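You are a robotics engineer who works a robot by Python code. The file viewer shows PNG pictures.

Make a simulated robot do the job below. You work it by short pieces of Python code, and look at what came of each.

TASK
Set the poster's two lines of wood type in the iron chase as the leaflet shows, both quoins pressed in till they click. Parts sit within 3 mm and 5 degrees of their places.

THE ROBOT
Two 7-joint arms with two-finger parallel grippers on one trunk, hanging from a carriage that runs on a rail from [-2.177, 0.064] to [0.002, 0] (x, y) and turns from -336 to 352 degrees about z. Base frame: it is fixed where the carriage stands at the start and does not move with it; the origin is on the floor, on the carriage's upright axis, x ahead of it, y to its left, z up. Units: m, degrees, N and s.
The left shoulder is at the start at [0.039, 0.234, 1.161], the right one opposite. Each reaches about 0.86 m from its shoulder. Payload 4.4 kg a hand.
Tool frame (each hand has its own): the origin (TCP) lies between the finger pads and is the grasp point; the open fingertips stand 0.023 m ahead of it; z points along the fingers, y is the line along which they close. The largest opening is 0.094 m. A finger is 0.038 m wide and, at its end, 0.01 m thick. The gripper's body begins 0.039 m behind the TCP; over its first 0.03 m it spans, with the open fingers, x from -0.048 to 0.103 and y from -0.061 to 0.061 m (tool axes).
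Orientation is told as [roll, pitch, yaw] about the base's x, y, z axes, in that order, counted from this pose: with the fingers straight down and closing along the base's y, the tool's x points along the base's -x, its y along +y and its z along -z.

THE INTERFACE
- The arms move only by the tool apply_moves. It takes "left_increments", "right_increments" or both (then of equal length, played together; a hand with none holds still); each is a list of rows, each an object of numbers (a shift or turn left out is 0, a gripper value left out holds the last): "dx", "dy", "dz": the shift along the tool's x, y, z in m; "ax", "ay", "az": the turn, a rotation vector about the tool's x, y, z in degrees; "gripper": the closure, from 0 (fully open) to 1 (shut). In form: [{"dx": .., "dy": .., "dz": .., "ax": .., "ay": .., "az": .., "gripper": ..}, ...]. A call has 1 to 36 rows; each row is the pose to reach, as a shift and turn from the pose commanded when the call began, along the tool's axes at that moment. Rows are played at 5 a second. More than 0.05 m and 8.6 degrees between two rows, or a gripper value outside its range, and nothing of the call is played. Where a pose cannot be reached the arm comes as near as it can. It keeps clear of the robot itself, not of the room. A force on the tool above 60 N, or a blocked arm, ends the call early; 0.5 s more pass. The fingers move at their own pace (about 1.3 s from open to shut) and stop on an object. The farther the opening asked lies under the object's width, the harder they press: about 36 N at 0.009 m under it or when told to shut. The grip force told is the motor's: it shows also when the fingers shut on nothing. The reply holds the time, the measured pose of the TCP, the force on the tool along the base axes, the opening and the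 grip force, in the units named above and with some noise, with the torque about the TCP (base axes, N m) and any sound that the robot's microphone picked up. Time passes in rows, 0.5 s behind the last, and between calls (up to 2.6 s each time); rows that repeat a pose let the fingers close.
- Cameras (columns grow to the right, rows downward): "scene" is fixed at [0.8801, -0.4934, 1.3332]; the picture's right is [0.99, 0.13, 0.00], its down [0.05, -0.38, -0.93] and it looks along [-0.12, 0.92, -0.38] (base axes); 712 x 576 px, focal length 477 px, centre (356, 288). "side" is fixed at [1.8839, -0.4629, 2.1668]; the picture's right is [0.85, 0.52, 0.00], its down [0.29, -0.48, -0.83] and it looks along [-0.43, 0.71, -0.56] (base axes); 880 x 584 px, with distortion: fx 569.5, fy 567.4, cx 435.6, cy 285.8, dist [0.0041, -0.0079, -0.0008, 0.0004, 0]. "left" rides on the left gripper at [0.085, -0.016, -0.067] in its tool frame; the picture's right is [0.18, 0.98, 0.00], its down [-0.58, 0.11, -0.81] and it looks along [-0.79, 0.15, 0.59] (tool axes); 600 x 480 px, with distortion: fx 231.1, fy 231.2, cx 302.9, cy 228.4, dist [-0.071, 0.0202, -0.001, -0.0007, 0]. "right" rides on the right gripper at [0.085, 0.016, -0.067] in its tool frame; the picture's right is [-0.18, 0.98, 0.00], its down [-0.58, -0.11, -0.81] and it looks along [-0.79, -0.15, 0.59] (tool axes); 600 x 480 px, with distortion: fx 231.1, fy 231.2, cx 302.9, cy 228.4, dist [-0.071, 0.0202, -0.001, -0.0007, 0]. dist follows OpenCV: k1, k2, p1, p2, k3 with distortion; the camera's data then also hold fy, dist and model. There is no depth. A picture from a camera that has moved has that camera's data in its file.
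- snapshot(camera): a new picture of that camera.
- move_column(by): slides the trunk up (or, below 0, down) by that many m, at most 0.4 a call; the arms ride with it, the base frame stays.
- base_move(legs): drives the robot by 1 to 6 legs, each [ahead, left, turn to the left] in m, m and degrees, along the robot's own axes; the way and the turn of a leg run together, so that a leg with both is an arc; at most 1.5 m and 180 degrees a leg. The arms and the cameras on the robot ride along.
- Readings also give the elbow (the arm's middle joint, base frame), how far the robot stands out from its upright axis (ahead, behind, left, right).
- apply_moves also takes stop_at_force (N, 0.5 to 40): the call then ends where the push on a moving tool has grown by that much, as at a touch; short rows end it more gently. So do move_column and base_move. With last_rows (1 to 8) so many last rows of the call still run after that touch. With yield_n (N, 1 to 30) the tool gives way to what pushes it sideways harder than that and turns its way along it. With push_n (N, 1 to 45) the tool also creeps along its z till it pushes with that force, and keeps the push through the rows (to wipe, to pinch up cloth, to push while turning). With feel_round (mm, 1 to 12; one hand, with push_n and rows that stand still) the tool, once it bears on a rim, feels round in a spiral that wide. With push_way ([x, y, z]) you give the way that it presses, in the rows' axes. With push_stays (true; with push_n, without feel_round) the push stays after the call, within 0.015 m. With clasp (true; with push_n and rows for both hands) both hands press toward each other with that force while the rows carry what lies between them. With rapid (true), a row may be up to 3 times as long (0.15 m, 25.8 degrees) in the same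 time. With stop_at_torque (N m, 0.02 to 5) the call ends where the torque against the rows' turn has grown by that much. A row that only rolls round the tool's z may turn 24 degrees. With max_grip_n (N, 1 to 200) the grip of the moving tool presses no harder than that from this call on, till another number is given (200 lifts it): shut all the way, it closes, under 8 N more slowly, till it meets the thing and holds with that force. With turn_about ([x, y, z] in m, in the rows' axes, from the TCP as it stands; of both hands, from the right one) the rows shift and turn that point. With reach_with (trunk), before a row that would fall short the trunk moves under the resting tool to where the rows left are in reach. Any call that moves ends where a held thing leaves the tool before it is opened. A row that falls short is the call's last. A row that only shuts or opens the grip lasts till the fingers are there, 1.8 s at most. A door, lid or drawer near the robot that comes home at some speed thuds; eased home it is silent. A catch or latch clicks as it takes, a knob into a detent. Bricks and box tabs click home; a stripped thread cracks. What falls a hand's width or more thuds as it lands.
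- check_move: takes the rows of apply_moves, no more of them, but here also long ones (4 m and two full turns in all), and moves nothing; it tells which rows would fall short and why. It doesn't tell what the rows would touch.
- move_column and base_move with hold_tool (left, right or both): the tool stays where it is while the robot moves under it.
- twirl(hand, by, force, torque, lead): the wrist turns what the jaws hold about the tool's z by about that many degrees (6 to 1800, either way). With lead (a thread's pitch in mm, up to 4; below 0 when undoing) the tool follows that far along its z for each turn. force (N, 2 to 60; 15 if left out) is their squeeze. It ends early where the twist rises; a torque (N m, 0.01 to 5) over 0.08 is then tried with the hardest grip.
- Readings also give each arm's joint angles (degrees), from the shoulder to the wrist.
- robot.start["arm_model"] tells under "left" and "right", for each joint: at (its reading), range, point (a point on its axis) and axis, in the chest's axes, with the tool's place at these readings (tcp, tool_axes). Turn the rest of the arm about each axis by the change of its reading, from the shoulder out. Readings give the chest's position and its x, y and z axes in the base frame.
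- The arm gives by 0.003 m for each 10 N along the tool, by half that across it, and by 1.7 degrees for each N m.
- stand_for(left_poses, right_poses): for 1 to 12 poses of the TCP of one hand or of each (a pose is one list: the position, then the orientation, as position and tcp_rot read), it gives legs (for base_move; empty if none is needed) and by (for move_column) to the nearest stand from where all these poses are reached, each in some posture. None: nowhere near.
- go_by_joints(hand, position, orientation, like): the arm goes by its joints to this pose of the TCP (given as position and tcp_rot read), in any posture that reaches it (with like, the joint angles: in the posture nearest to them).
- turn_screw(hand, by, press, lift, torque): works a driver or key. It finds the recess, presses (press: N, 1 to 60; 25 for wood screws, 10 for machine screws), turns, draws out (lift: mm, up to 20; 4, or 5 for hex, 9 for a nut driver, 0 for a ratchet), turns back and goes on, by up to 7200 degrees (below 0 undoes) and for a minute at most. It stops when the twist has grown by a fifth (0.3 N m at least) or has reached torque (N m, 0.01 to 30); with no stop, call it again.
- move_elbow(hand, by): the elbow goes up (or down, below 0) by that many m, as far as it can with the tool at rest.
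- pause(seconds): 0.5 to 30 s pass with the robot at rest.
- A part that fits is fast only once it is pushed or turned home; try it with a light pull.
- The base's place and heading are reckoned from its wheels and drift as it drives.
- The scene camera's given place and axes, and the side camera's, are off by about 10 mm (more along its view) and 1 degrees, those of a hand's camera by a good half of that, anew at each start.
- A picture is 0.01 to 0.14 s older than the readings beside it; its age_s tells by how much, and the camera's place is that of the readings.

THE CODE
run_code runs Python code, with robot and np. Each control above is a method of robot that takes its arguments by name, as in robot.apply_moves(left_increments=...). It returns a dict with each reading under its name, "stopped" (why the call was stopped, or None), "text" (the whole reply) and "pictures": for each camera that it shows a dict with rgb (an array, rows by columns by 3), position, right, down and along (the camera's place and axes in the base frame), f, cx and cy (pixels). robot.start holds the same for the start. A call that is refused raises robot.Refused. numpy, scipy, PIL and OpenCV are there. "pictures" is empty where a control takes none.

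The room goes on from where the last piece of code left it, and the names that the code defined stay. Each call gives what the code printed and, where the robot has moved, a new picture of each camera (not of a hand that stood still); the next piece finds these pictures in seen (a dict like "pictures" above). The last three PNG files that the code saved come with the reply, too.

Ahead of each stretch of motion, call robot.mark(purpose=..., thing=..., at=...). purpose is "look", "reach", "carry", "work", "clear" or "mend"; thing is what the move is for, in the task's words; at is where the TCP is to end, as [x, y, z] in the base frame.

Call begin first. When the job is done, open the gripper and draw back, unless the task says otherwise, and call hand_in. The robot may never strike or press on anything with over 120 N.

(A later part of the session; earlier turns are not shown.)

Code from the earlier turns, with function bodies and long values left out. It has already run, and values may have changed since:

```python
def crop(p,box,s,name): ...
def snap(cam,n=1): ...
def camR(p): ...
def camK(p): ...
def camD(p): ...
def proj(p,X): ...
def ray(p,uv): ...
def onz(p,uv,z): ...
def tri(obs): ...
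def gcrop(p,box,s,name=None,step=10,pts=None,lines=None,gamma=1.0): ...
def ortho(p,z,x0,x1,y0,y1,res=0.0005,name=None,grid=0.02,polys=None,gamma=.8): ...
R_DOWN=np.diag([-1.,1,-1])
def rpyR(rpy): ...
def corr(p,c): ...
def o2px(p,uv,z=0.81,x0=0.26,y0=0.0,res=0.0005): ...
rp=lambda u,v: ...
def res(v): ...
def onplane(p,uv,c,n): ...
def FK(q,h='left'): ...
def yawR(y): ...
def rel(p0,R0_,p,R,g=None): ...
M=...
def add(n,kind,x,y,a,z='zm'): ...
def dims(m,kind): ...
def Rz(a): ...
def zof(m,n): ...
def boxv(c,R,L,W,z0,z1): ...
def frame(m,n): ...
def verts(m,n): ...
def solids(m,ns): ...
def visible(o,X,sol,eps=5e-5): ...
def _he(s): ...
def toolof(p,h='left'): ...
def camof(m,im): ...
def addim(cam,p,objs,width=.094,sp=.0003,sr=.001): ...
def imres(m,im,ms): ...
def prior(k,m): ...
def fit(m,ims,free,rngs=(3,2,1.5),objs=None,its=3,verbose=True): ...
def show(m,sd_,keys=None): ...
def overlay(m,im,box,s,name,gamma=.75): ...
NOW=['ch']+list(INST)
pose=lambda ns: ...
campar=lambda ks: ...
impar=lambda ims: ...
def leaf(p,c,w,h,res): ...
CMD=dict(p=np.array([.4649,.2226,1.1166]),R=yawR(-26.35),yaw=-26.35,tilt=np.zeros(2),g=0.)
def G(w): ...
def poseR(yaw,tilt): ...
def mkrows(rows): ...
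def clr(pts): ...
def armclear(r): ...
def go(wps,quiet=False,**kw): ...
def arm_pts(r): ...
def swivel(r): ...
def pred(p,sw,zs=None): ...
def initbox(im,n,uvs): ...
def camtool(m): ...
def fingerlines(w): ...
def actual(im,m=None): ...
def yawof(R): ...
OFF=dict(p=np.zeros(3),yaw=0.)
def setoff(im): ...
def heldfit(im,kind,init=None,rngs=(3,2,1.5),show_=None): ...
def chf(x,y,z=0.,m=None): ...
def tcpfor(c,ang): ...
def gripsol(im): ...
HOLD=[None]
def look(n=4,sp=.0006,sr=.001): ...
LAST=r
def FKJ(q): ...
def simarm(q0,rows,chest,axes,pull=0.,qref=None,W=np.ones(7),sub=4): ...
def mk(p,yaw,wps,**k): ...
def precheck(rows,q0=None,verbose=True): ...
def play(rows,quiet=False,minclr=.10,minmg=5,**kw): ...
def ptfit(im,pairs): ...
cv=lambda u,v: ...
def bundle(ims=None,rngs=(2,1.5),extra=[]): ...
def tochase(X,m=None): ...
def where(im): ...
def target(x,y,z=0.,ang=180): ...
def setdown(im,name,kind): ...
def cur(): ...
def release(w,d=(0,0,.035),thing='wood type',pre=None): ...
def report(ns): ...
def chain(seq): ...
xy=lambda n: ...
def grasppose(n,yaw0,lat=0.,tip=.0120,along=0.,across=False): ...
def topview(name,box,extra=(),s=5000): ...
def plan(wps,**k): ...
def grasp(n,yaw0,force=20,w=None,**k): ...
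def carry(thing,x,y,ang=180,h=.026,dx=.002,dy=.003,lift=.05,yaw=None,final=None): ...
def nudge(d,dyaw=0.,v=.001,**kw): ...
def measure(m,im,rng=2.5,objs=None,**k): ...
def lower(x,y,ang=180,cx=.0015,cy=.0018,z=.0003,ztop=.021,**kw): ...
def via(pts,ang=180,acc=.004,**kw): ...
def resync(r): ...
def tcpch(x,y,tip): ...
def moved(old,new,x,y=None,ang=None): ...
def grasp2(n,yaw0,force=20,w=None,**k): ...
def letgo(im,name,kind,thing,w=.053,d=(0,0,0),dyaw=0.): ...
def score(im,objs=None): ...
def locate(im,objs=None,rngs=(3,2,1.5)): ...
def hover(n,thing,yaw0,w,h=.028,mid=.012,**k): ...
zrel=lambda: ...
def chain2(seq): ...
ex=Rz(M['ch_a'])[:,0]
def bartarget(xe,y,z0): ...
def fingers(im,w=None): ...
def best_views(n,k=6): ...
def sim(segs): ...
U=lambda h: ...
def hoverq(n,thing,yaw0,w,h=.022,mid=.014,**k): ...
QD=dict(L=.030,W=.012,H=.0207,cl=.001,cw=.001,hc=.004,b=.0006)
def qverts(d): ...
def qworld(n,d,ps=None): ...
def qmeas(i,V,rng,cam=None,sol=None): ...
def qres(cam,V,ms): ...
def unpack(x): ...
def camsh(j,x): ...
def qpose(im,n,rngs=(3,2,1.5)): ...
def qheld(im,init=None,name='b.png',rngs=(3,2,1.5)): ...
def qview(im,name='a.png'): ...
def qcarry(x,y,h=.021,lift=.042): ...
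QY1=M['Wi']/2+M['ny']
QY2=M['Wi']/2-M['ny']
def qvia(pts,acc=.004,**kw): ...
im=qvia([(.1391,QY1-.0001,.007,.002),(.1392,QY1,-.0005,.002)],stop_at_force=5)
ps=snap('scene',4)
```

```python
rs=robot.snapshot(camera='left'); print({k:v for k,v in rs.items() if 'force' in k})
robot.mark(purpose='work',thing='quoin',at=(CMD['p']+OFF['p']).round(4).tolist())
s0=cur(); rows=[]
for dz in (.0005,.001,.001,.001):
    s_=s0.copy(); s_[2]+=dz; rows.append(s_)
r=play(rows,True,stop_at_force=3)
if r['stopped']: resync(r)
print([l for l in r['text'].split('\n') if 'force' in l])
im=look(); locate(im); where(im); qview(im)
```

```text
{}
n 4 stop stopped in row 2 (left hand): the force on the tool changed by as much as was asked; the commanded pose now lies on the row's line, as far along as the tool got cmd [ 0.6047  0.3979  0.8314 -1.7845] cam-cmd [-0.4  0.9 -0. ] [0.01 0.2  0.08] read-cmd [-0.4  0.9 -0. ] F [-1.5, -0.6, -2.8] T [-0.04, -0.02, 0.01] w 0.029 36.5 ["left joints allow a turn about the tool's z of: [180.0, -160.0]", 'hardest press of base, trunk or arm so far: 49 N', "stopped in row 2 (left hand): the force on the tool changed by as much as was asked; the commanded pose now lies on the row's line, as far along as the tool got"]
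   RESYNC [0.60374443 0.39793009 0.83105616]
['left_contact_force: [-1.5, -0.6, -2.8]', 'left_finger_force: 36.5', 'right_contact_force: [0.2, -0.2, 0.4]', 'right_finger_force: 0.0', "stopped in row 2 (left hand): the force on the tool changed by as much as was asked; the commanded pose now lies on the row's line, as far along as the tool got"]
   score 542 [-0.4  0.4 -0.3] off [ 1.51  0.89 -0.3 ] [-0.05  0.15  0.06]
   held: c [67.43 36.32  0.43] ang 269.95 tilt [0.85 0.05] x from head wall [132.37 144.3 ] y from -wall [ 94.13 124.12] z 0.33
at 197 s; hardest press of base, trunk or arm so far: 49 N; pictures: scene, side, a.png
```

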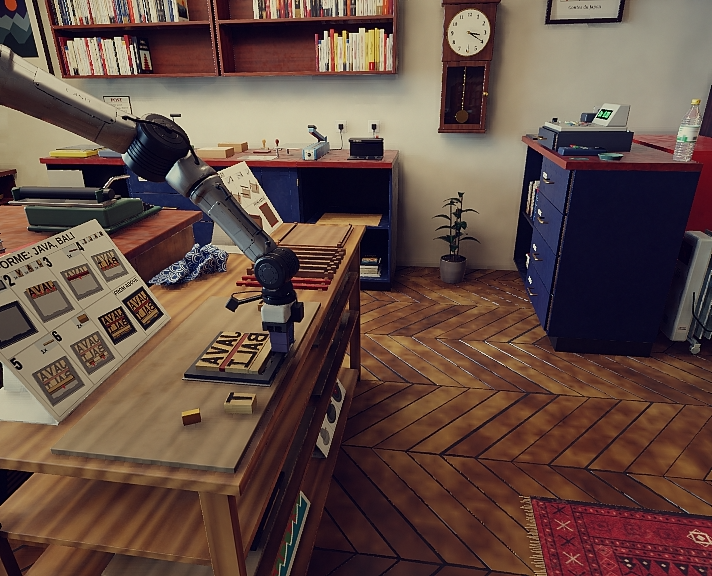

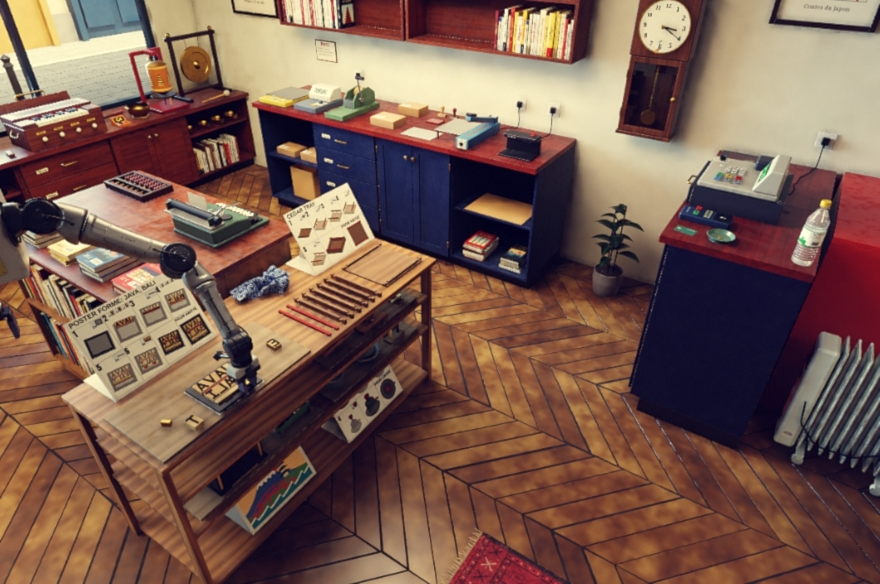

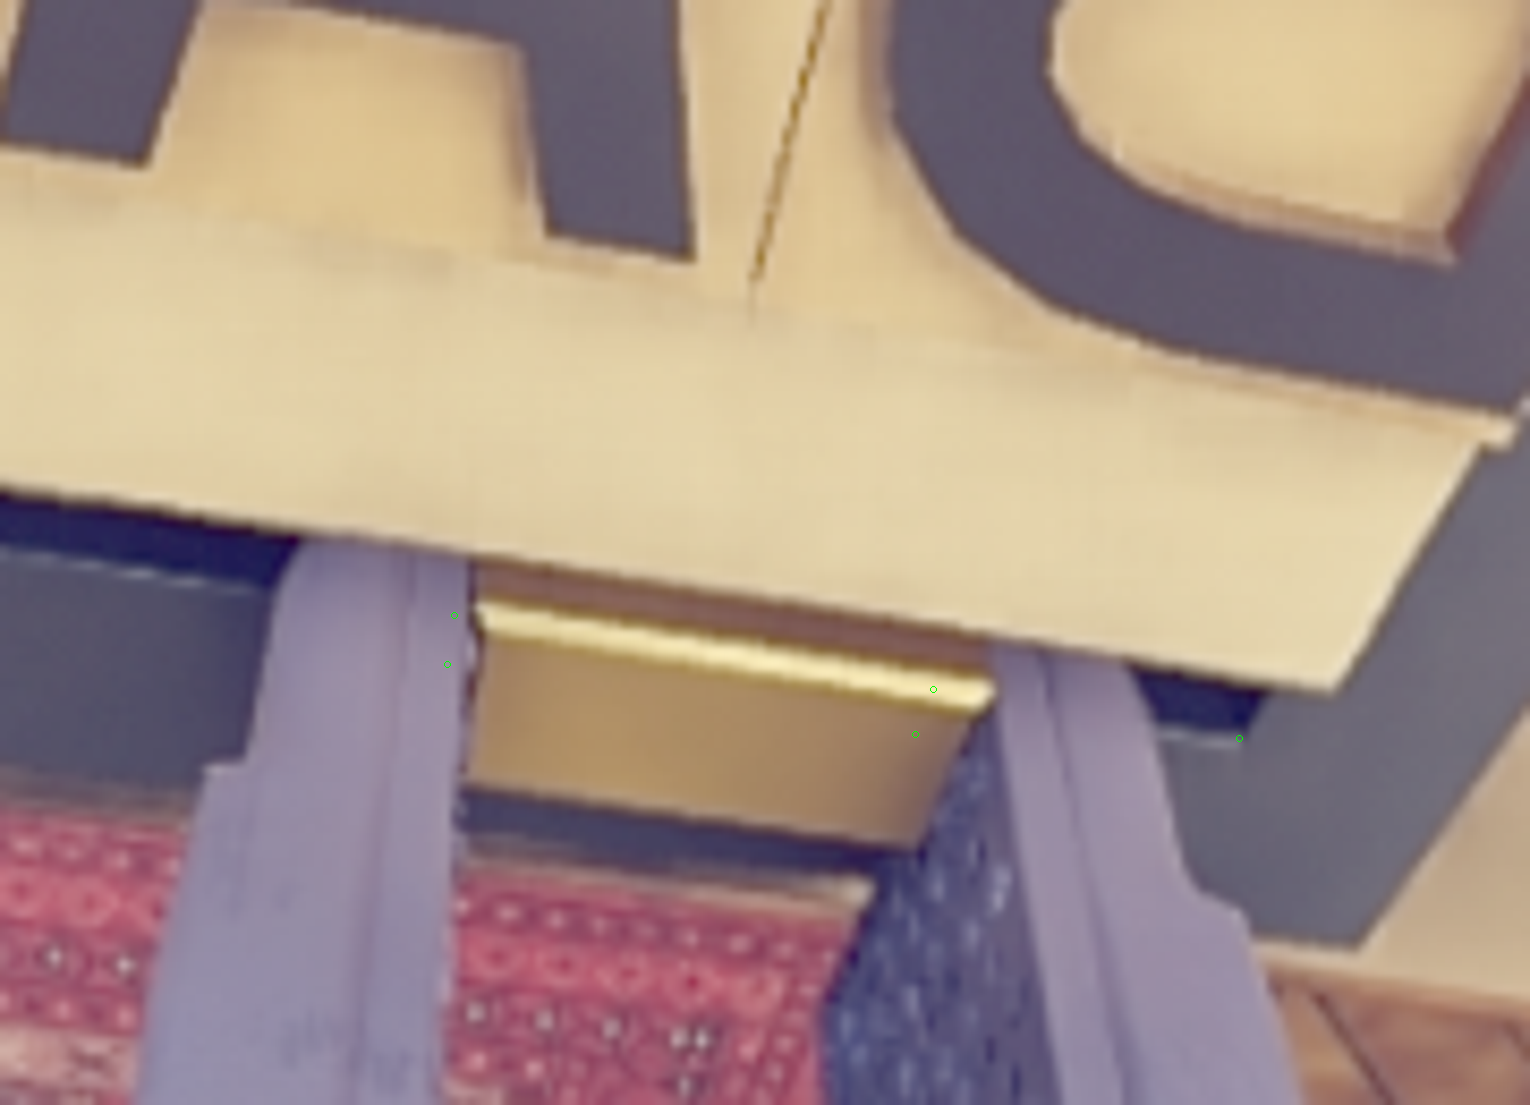

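```python
CMD['p']=np.array([.6047,.3979,.8304]); OFF['p']=np.array([.0005,.0009,.0004])
setdown(im,'q1','Q')
r=release(.044,d=U(.028)+ex*.002,thing='quoin')
im=look(); locate(im,[n for n in NOW if n!='q1']); report(['q1']); overlay(M,im,(30,0,570,270),2.9,'c.png',gamma=.6)
ps=snap('scene',4); gcrop(ps,(170,290,330,400),8,'s.png',step=1000,gamma=.8)
OFF['p']=np.array([.0008,.0015,.0004])
im=hoverq('Q2','quoin',-62,.044,lat=.0132,tip=.0135); qpose(im,'Q2'); overlay(M,im,(60,0,560,270),3,'a.png',gamma=.7)
```

```text
n 6 stop None cmd [ 0.6067  0.3978  0.8584 -1.7845] cam-cmd [ 1.9 -0.6 -0.1] [0.   0.1  0.08] read-cmd [ 1.9 -0.6 -0.1] F [0.8, -0.8, -0.1] T [0.0, 0.0, 0.01] w 0.0442 0.1 ["left joints allow a turn about the tool's z of: [180.0, -150.0]", 'hardest press of base, trunk or arm so far: 49 N']
   score 508 [-0.1 -0.7 -0.2] off [3.04 0.15 0.96] [-0.04  0.17  0.04]
   q1 c [138.34 109.12] ang 269.95 x [132.37 144.3 ] y [ 94.13 124.12]
   pre: clear 0.299 margin [ 96.  78.  70.  52.  76.  58. 155.] q [ 31.  55. -76.  90.  53. -56.   7.] sw 8
n 14 stop None cmd [  0.4992   0.1605   0.8487 -61.9623] cam-cmd [ 1.3 -0.2  0.5] [0.04 0.14 0.36] read-cmd [ 1.3 -0.2  0.5] F [0.4, 0.2, 0.3] T [0.03, 0.05, 0.04] w 0.0442 0.1 ["left joints allow a turn about the tool's z of: [200.0, -240.0]", 'hardest press of base, trunk or arm so far: 49 N']
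   q [35.3, 55.3, -82.6, 90.2, 54.9, -54.0, 9.1] elbow [0.3949, 0.3901, 1.2161] chest [-0.0015, -0.0, 1.4109] clear [0.308 0.329]
   score 144 [0.5 0.1 0.2] off [ 1.36 -0.03 -0.01] [0.13 0.09 0.37]
    Q2 [0.5059 0.1513 0.4877] d [-0.3   0.94 -0.13] 94 0.15
at 202 s; hardest press of base, trunk or arm so far: 49 N; pictures: scene, left, side, c.png, s.png, a.png
```

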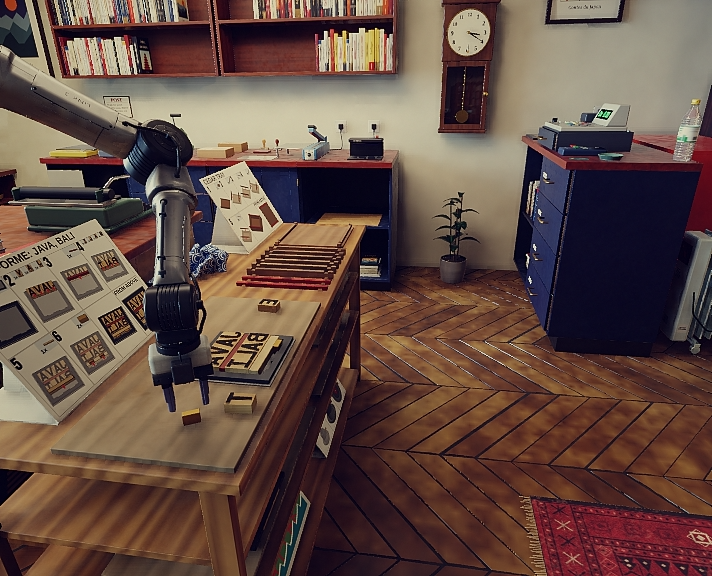

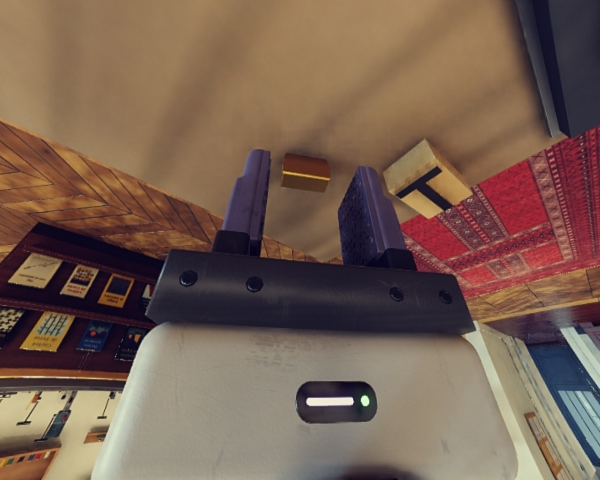

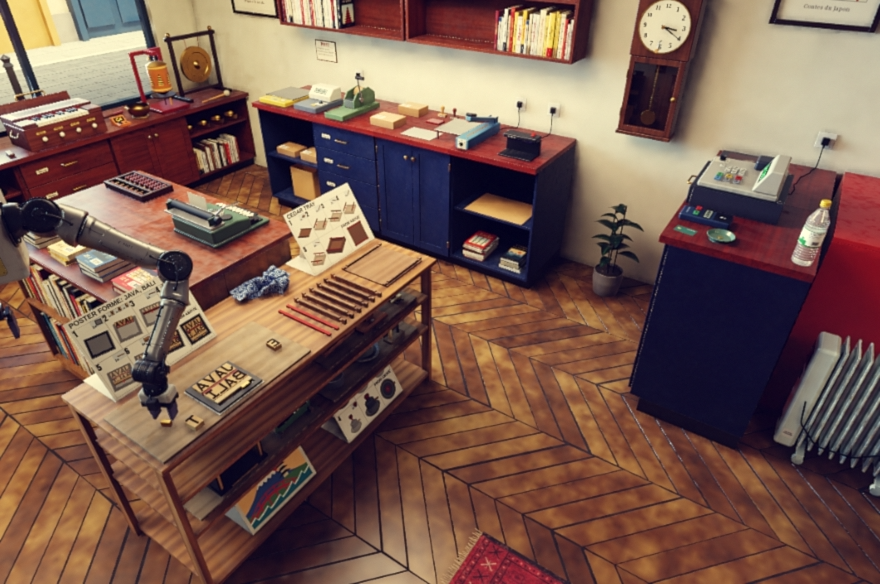

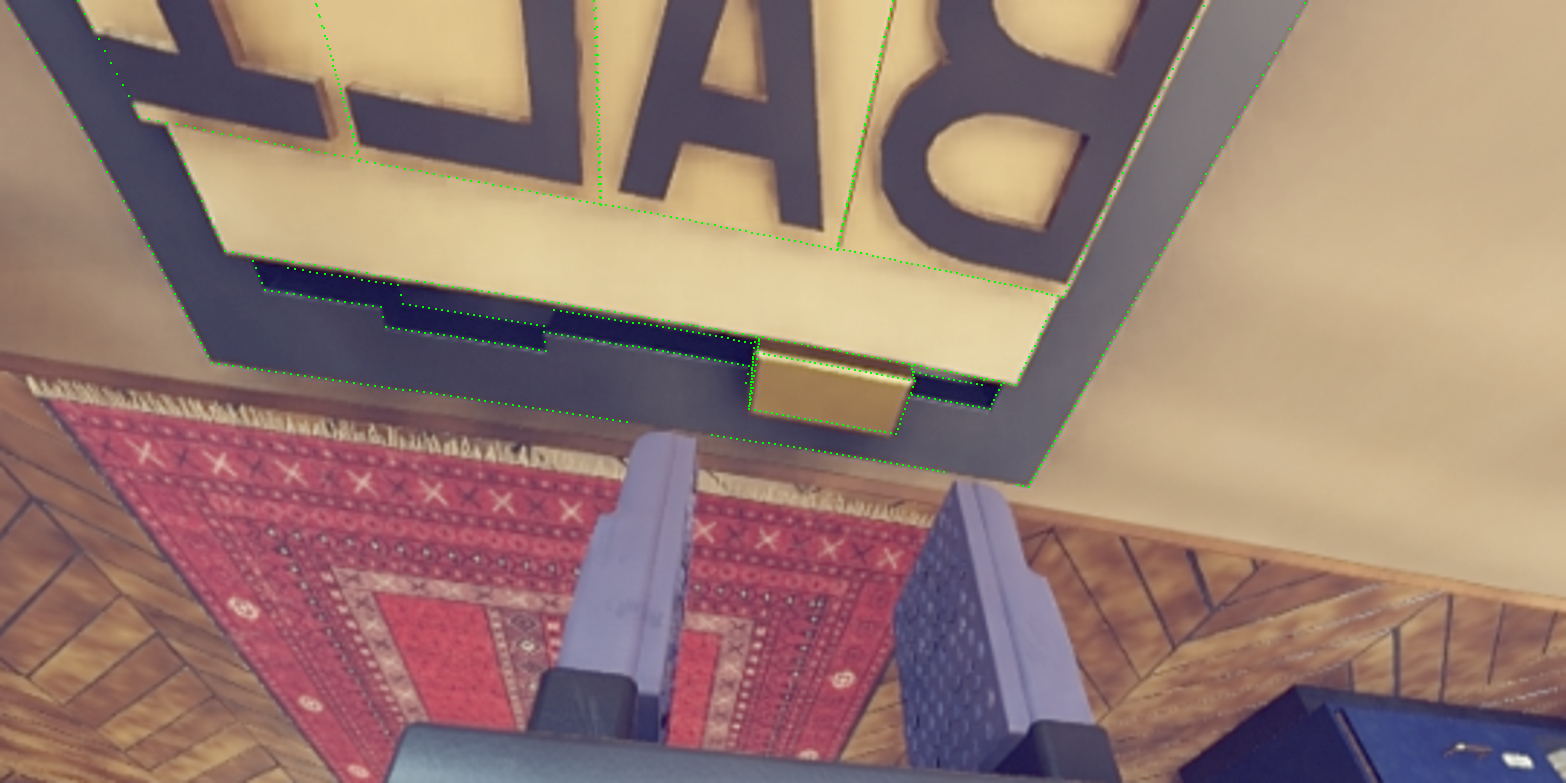

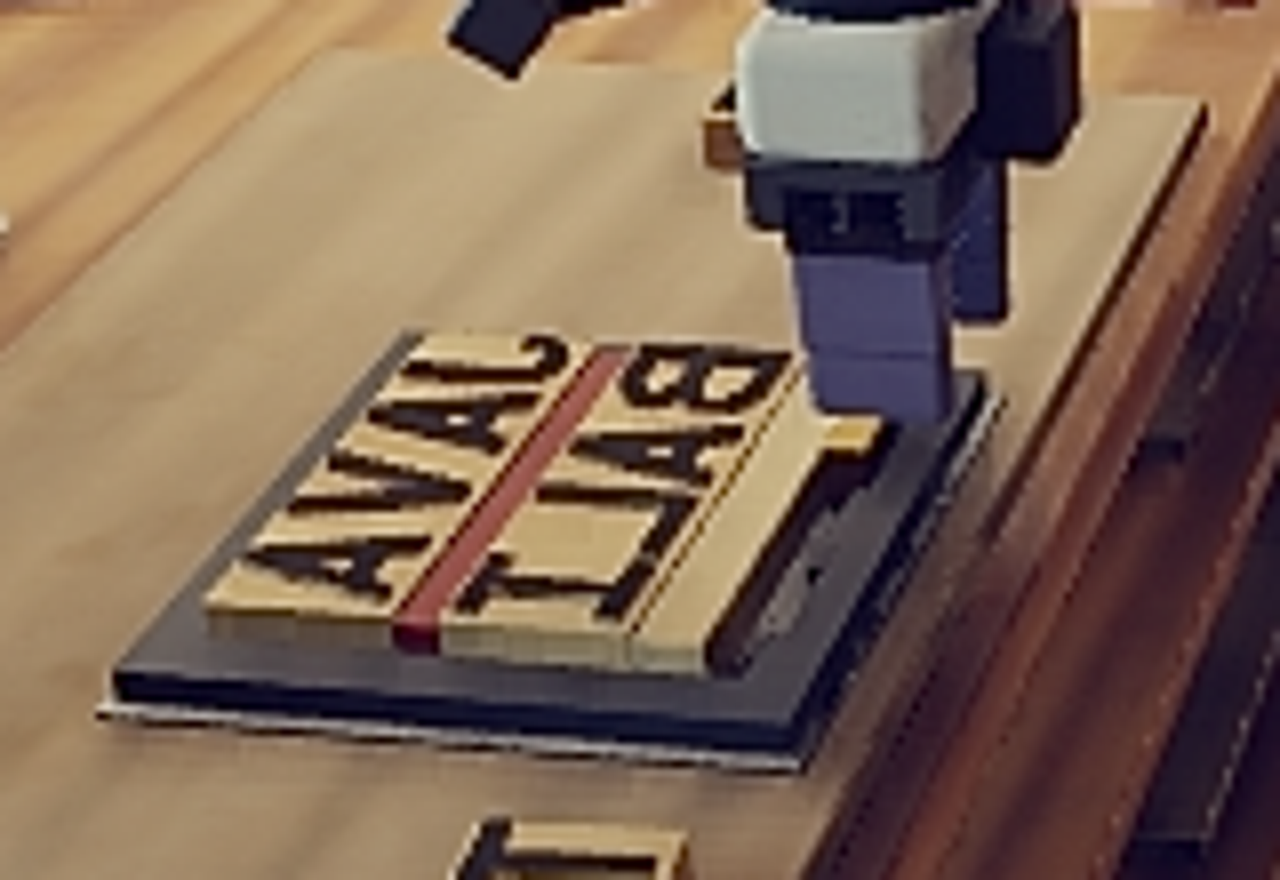

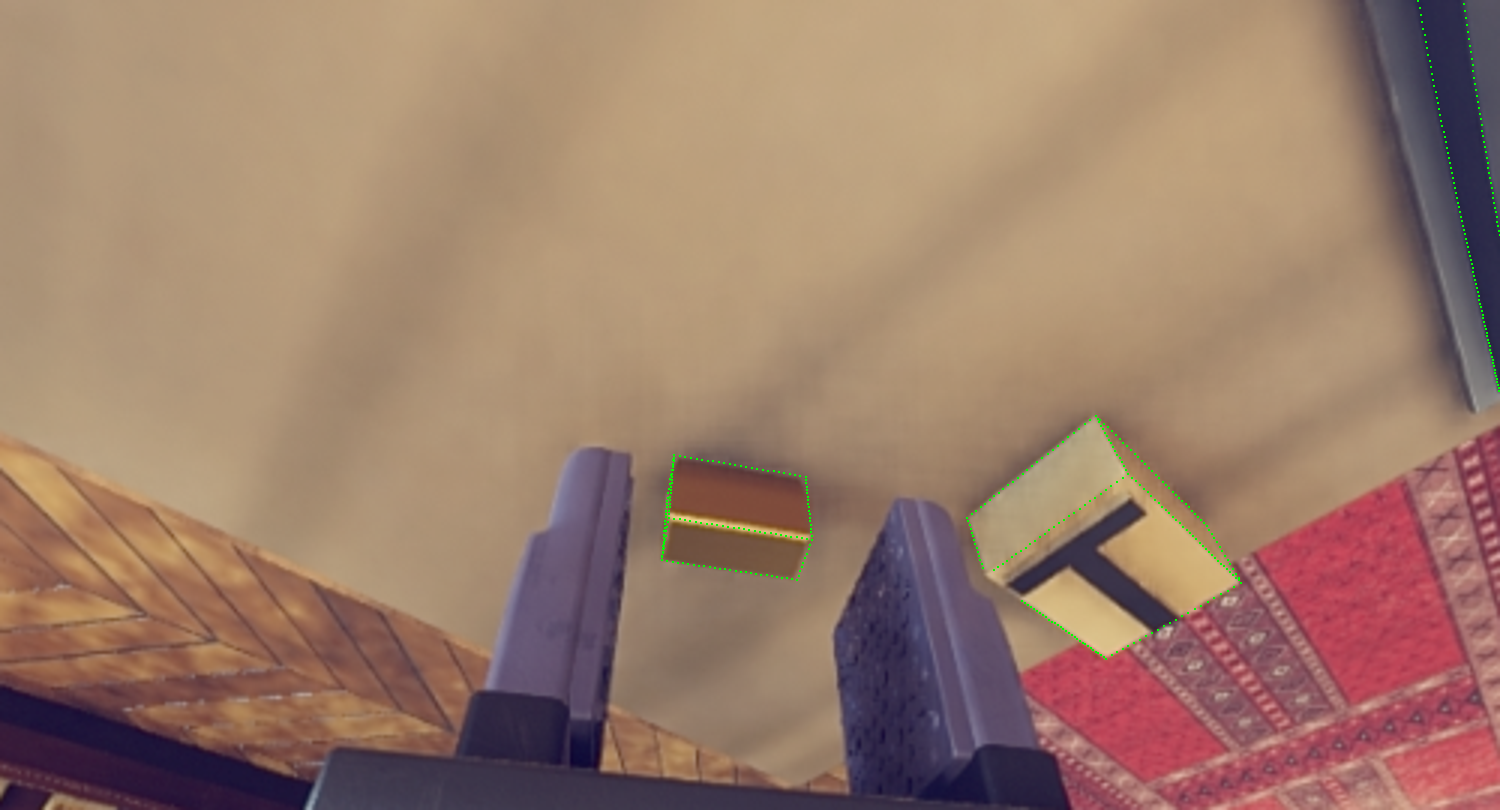

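```python
p,y=grasppose('Q2',-62,lat=-.0134,tip=.0135); p0=p-OFF['p']; c=frame(M,'Q2')[0]
print(p,y,((c-p)@Rz(np.radians(y))).round(4))
robot.mark(purpose='reach',thing='quoin',at=p.round(4).tolist())
r=play(plan([dict(p=p0+[0,0,.008],yaw=y-OFF['yaw'],r=.004),dict(p=p0)],v=.012,acc=.006),True)
im=look(); locate(im,[o for o in NOW if o!='Q2']); qpose(im,'Q2')
t,R=actual(im); print('quoin in tool',((frame(M,'Q2')[0]-t)@R*1e3).round(2))
overlay(M,im,(150,60,500,280),4.4,'a.png',gamma=.7)
```

```text
[0.51217647 0.13949813 0.82713482] -62.05503706639752 [-0.0134  0.     -0.0365]
n 7 stop None cmd [  0.5108   0.1395   0.8271 -62.4294] cam-cmd [0.7 0.4 0.9] [0.27 0.14 0.33] read-cmd [0.7 0.4 0.9] F [-0.4, -0.3, -0.2] T [0.01, 0.0, 0.0] w 0.0442 0.0 ["left joints allow a turn about the tool's z of: [200.0, -240.0]", 'hardest press of base, trunk or arm so far: 49 N']
   score 117 [ 0.4 -0.1 -0.9] off [0.96 1.38 0.84] [0.13 0.18 0.3 ]
    Q2 [0.5055 0.151  0.4875] d [-0.36 -0.38 -0.01] 122 0.24
quoin in tool [11.68 -0.76 37.39]
at 204 s; hardest press of base, trunk or arm so far: 49 N; pictures: scene, left, side, a.png
```

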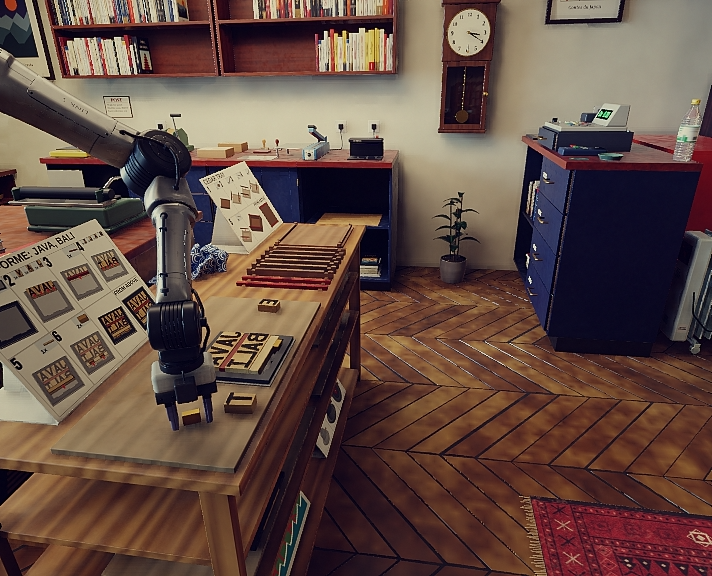

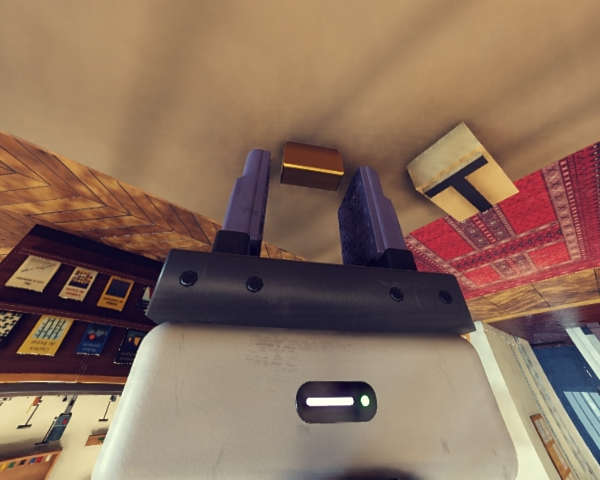

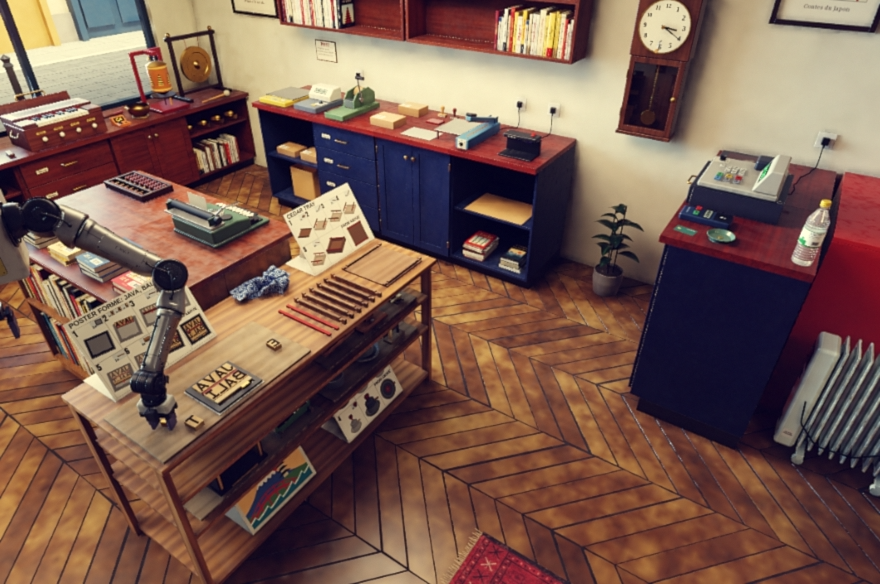

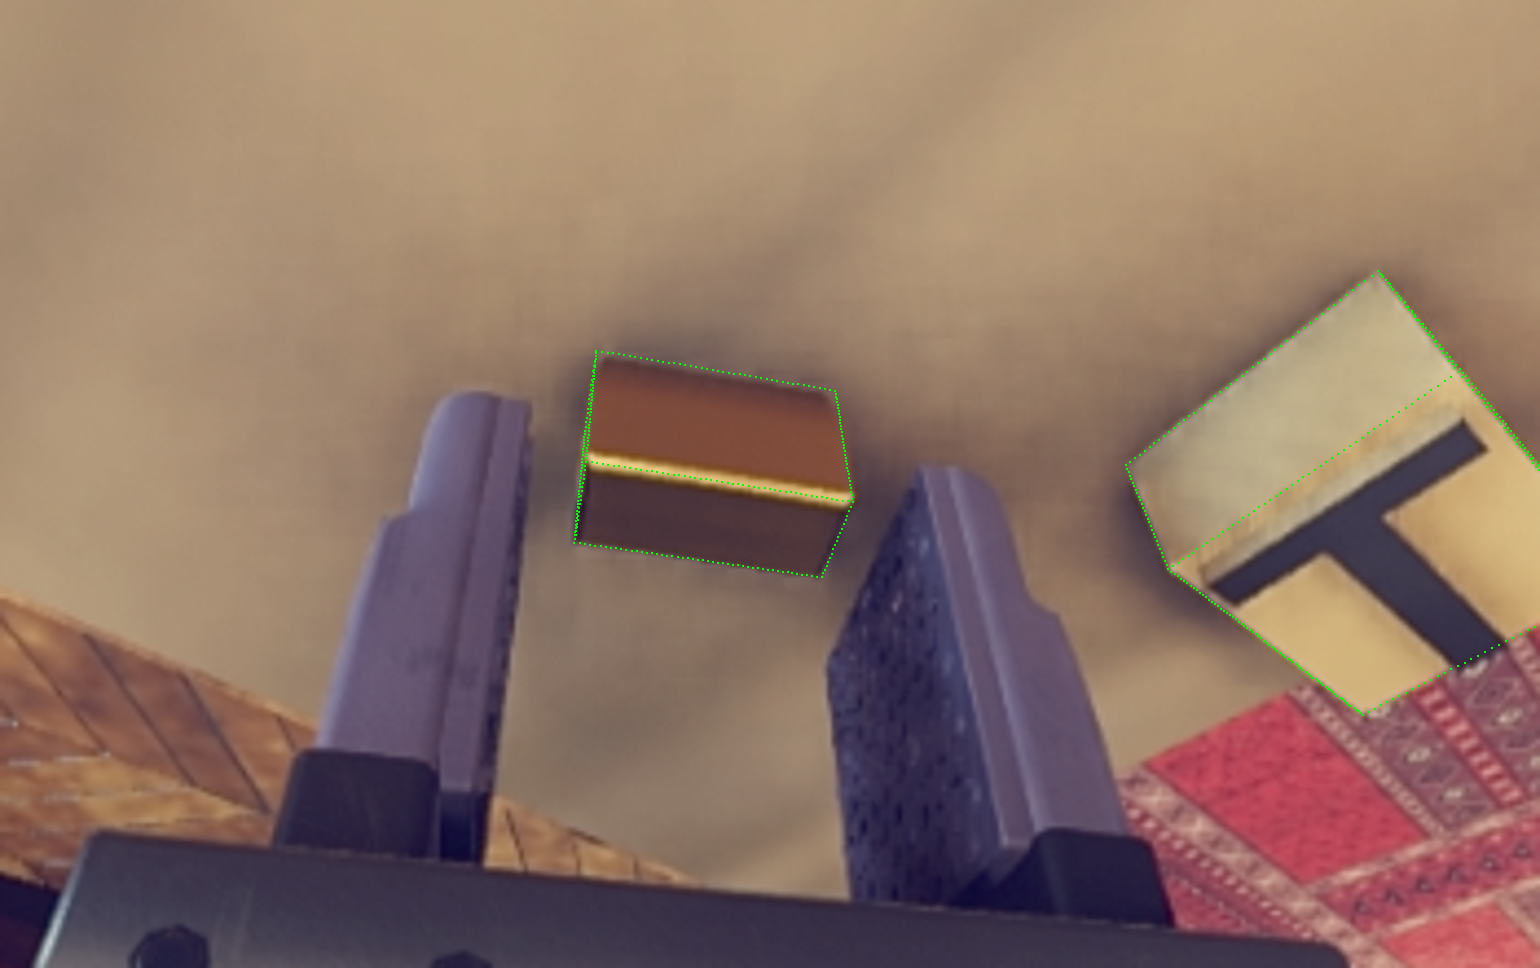

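```python
s_=cur(); s_[:3]+=CMD['R']@np.array([-.0019,-.0010,.0006]); s2=s_.copy(); s2[6]=1
r=play([s_,s2],True,max_grip_n=36); im=look(); locate(im,[o for o in NOW if o!='Q2']); qheld(im,'Q2')
im['objs'].remove('Q2'); NOW.remove('Q2'); HOLD[0]='Q'; im['held']=solids(M,['H'])[0]
```

```text
n 2 stop None cmd [  0.5108   0.1374   0.8265 -62.4294] cam-cmd [2.5 1.6 1.3] [0.22 0.23 0.33] read-cmd [2.5 1.6 1.3] F [-1.3, -0.5, 0.4] T [0.0, 0.0, -0.01] w 0.0291 36.1 ["left joints allow a turn about the tool's z of: [200.0, -240.0]", 'hardest press of base, trunk or arm so far: 49 N']
   score 106 [-1.5 -0.  -0.6] off [1.64 0.92 0.66] [0.19 0.27 0.29]
   qheld [-1.440e+01  4.000e-01 -3.680e+01  9.002e+01  9.400e-01 -2.000e-02] 120 0.16
at 205 s; hardest press of base, trunk or arm so far: 49 N; pictures: scene, left, side, b.png
```

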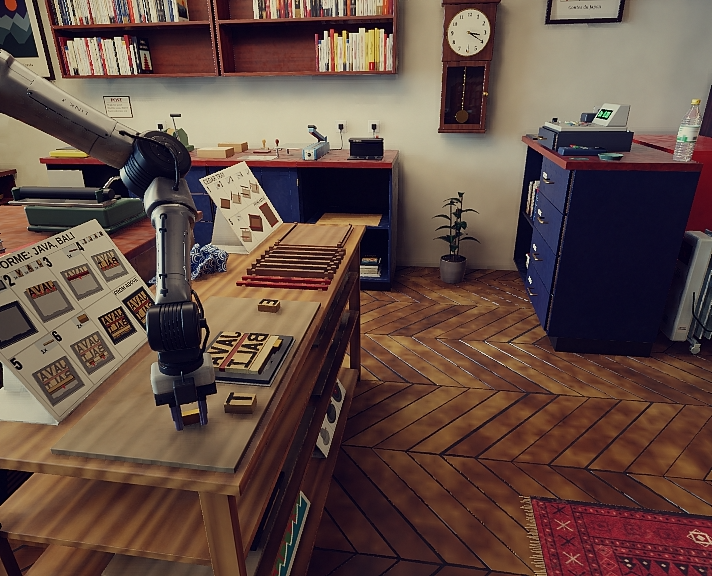

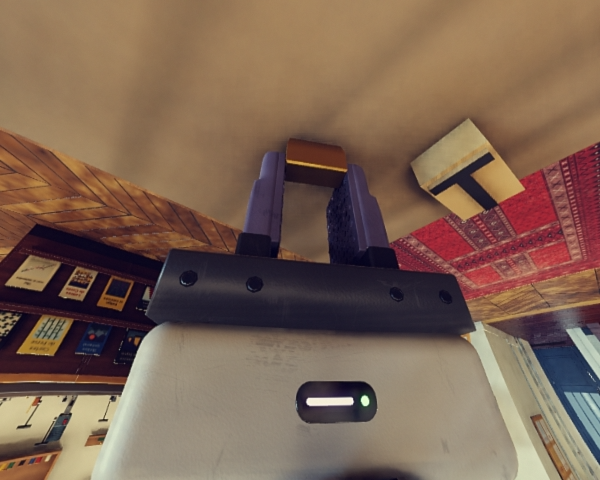

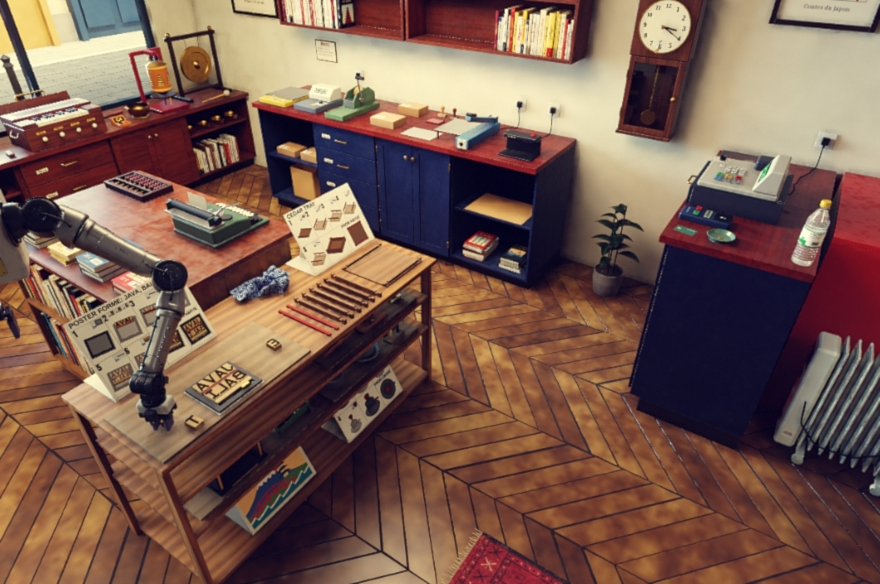

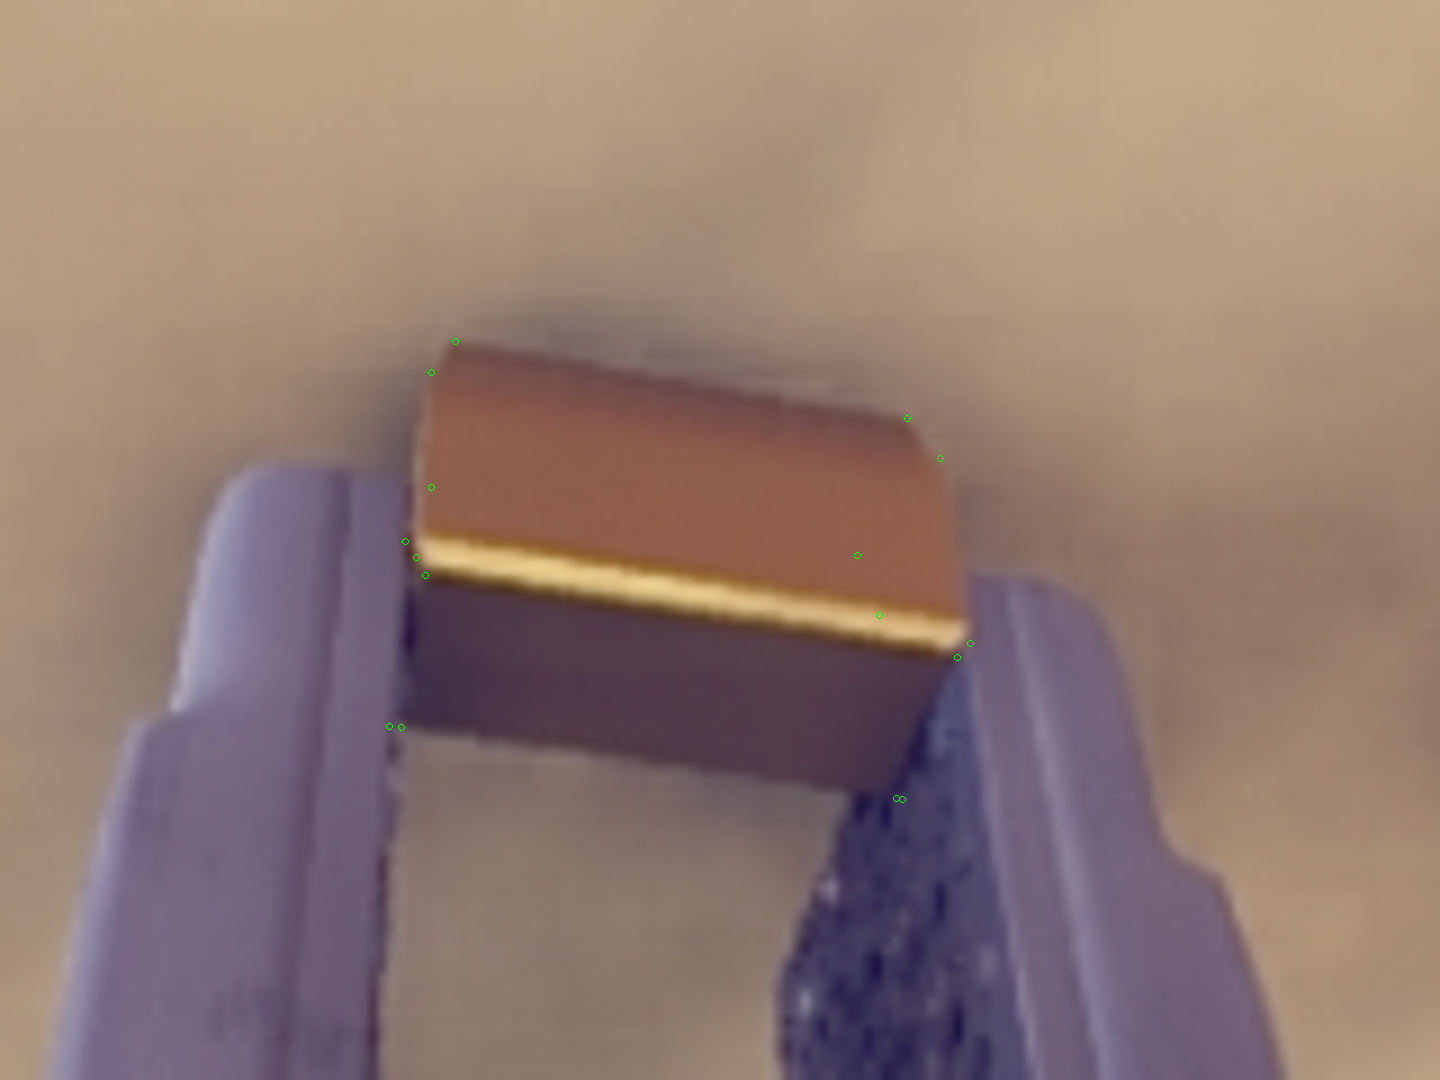

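```python
OFF['p']=np.array([0.,.0004,.0006]); OFF['yaw']=-.1
im=qcarry(.1388,QY2+.0001)
```

```text
pre: clear 0.303 margin [ 93.  74.  63.  53.  89.  58. 143.] q [ 27.  59. -64.  64.  75. -51.  27.] sw 15
n 17 stop None cmd [ 0.6042  0.3263  0.8508 -1.6469] cam-cmd [ 1.6 -0.3  0. ] [ 0.    0.   -0.15] read-cmd [ 1.6 -0.3  0. ] F [0.0, 0.0, -1.0] T [-0.02, -0.01, 0.02] w 0.0291 35.8 ["left joints allow a turn about the tool's z of: [200.0, -140.0]", 'hardest press of base, trunk or arm so far: 49 N']
   q [32.2, 60.3, -72.5, 64.2, 79.0, -47.9, 28.1] elbow [0.3834, 0.4184, 1.2369] chest [-0.0015, 0.0001, 1.411] clear [0.314 0.331]
   score 562 [-0.1  0.1 -0.1] off [1.43 0.29 0.81] [-0.09  0.02 -0.18]
   qheld [-1.467e+01  4.200e-01 -3.656e+01  8.999e+01  1.550e+00  2.000e-02] 119 0.18
   held: c [ 69.04 -35.93  21.45] ang 89.89 tilt [1.56 0.11] x from head wall [133.97 145.93] y from -wall [21.88 51.87] z 21.26
at 208 s; hardest press of base, trunk or arm so far: 49 N; pictures: scene, left, side, c.png, a.png
```

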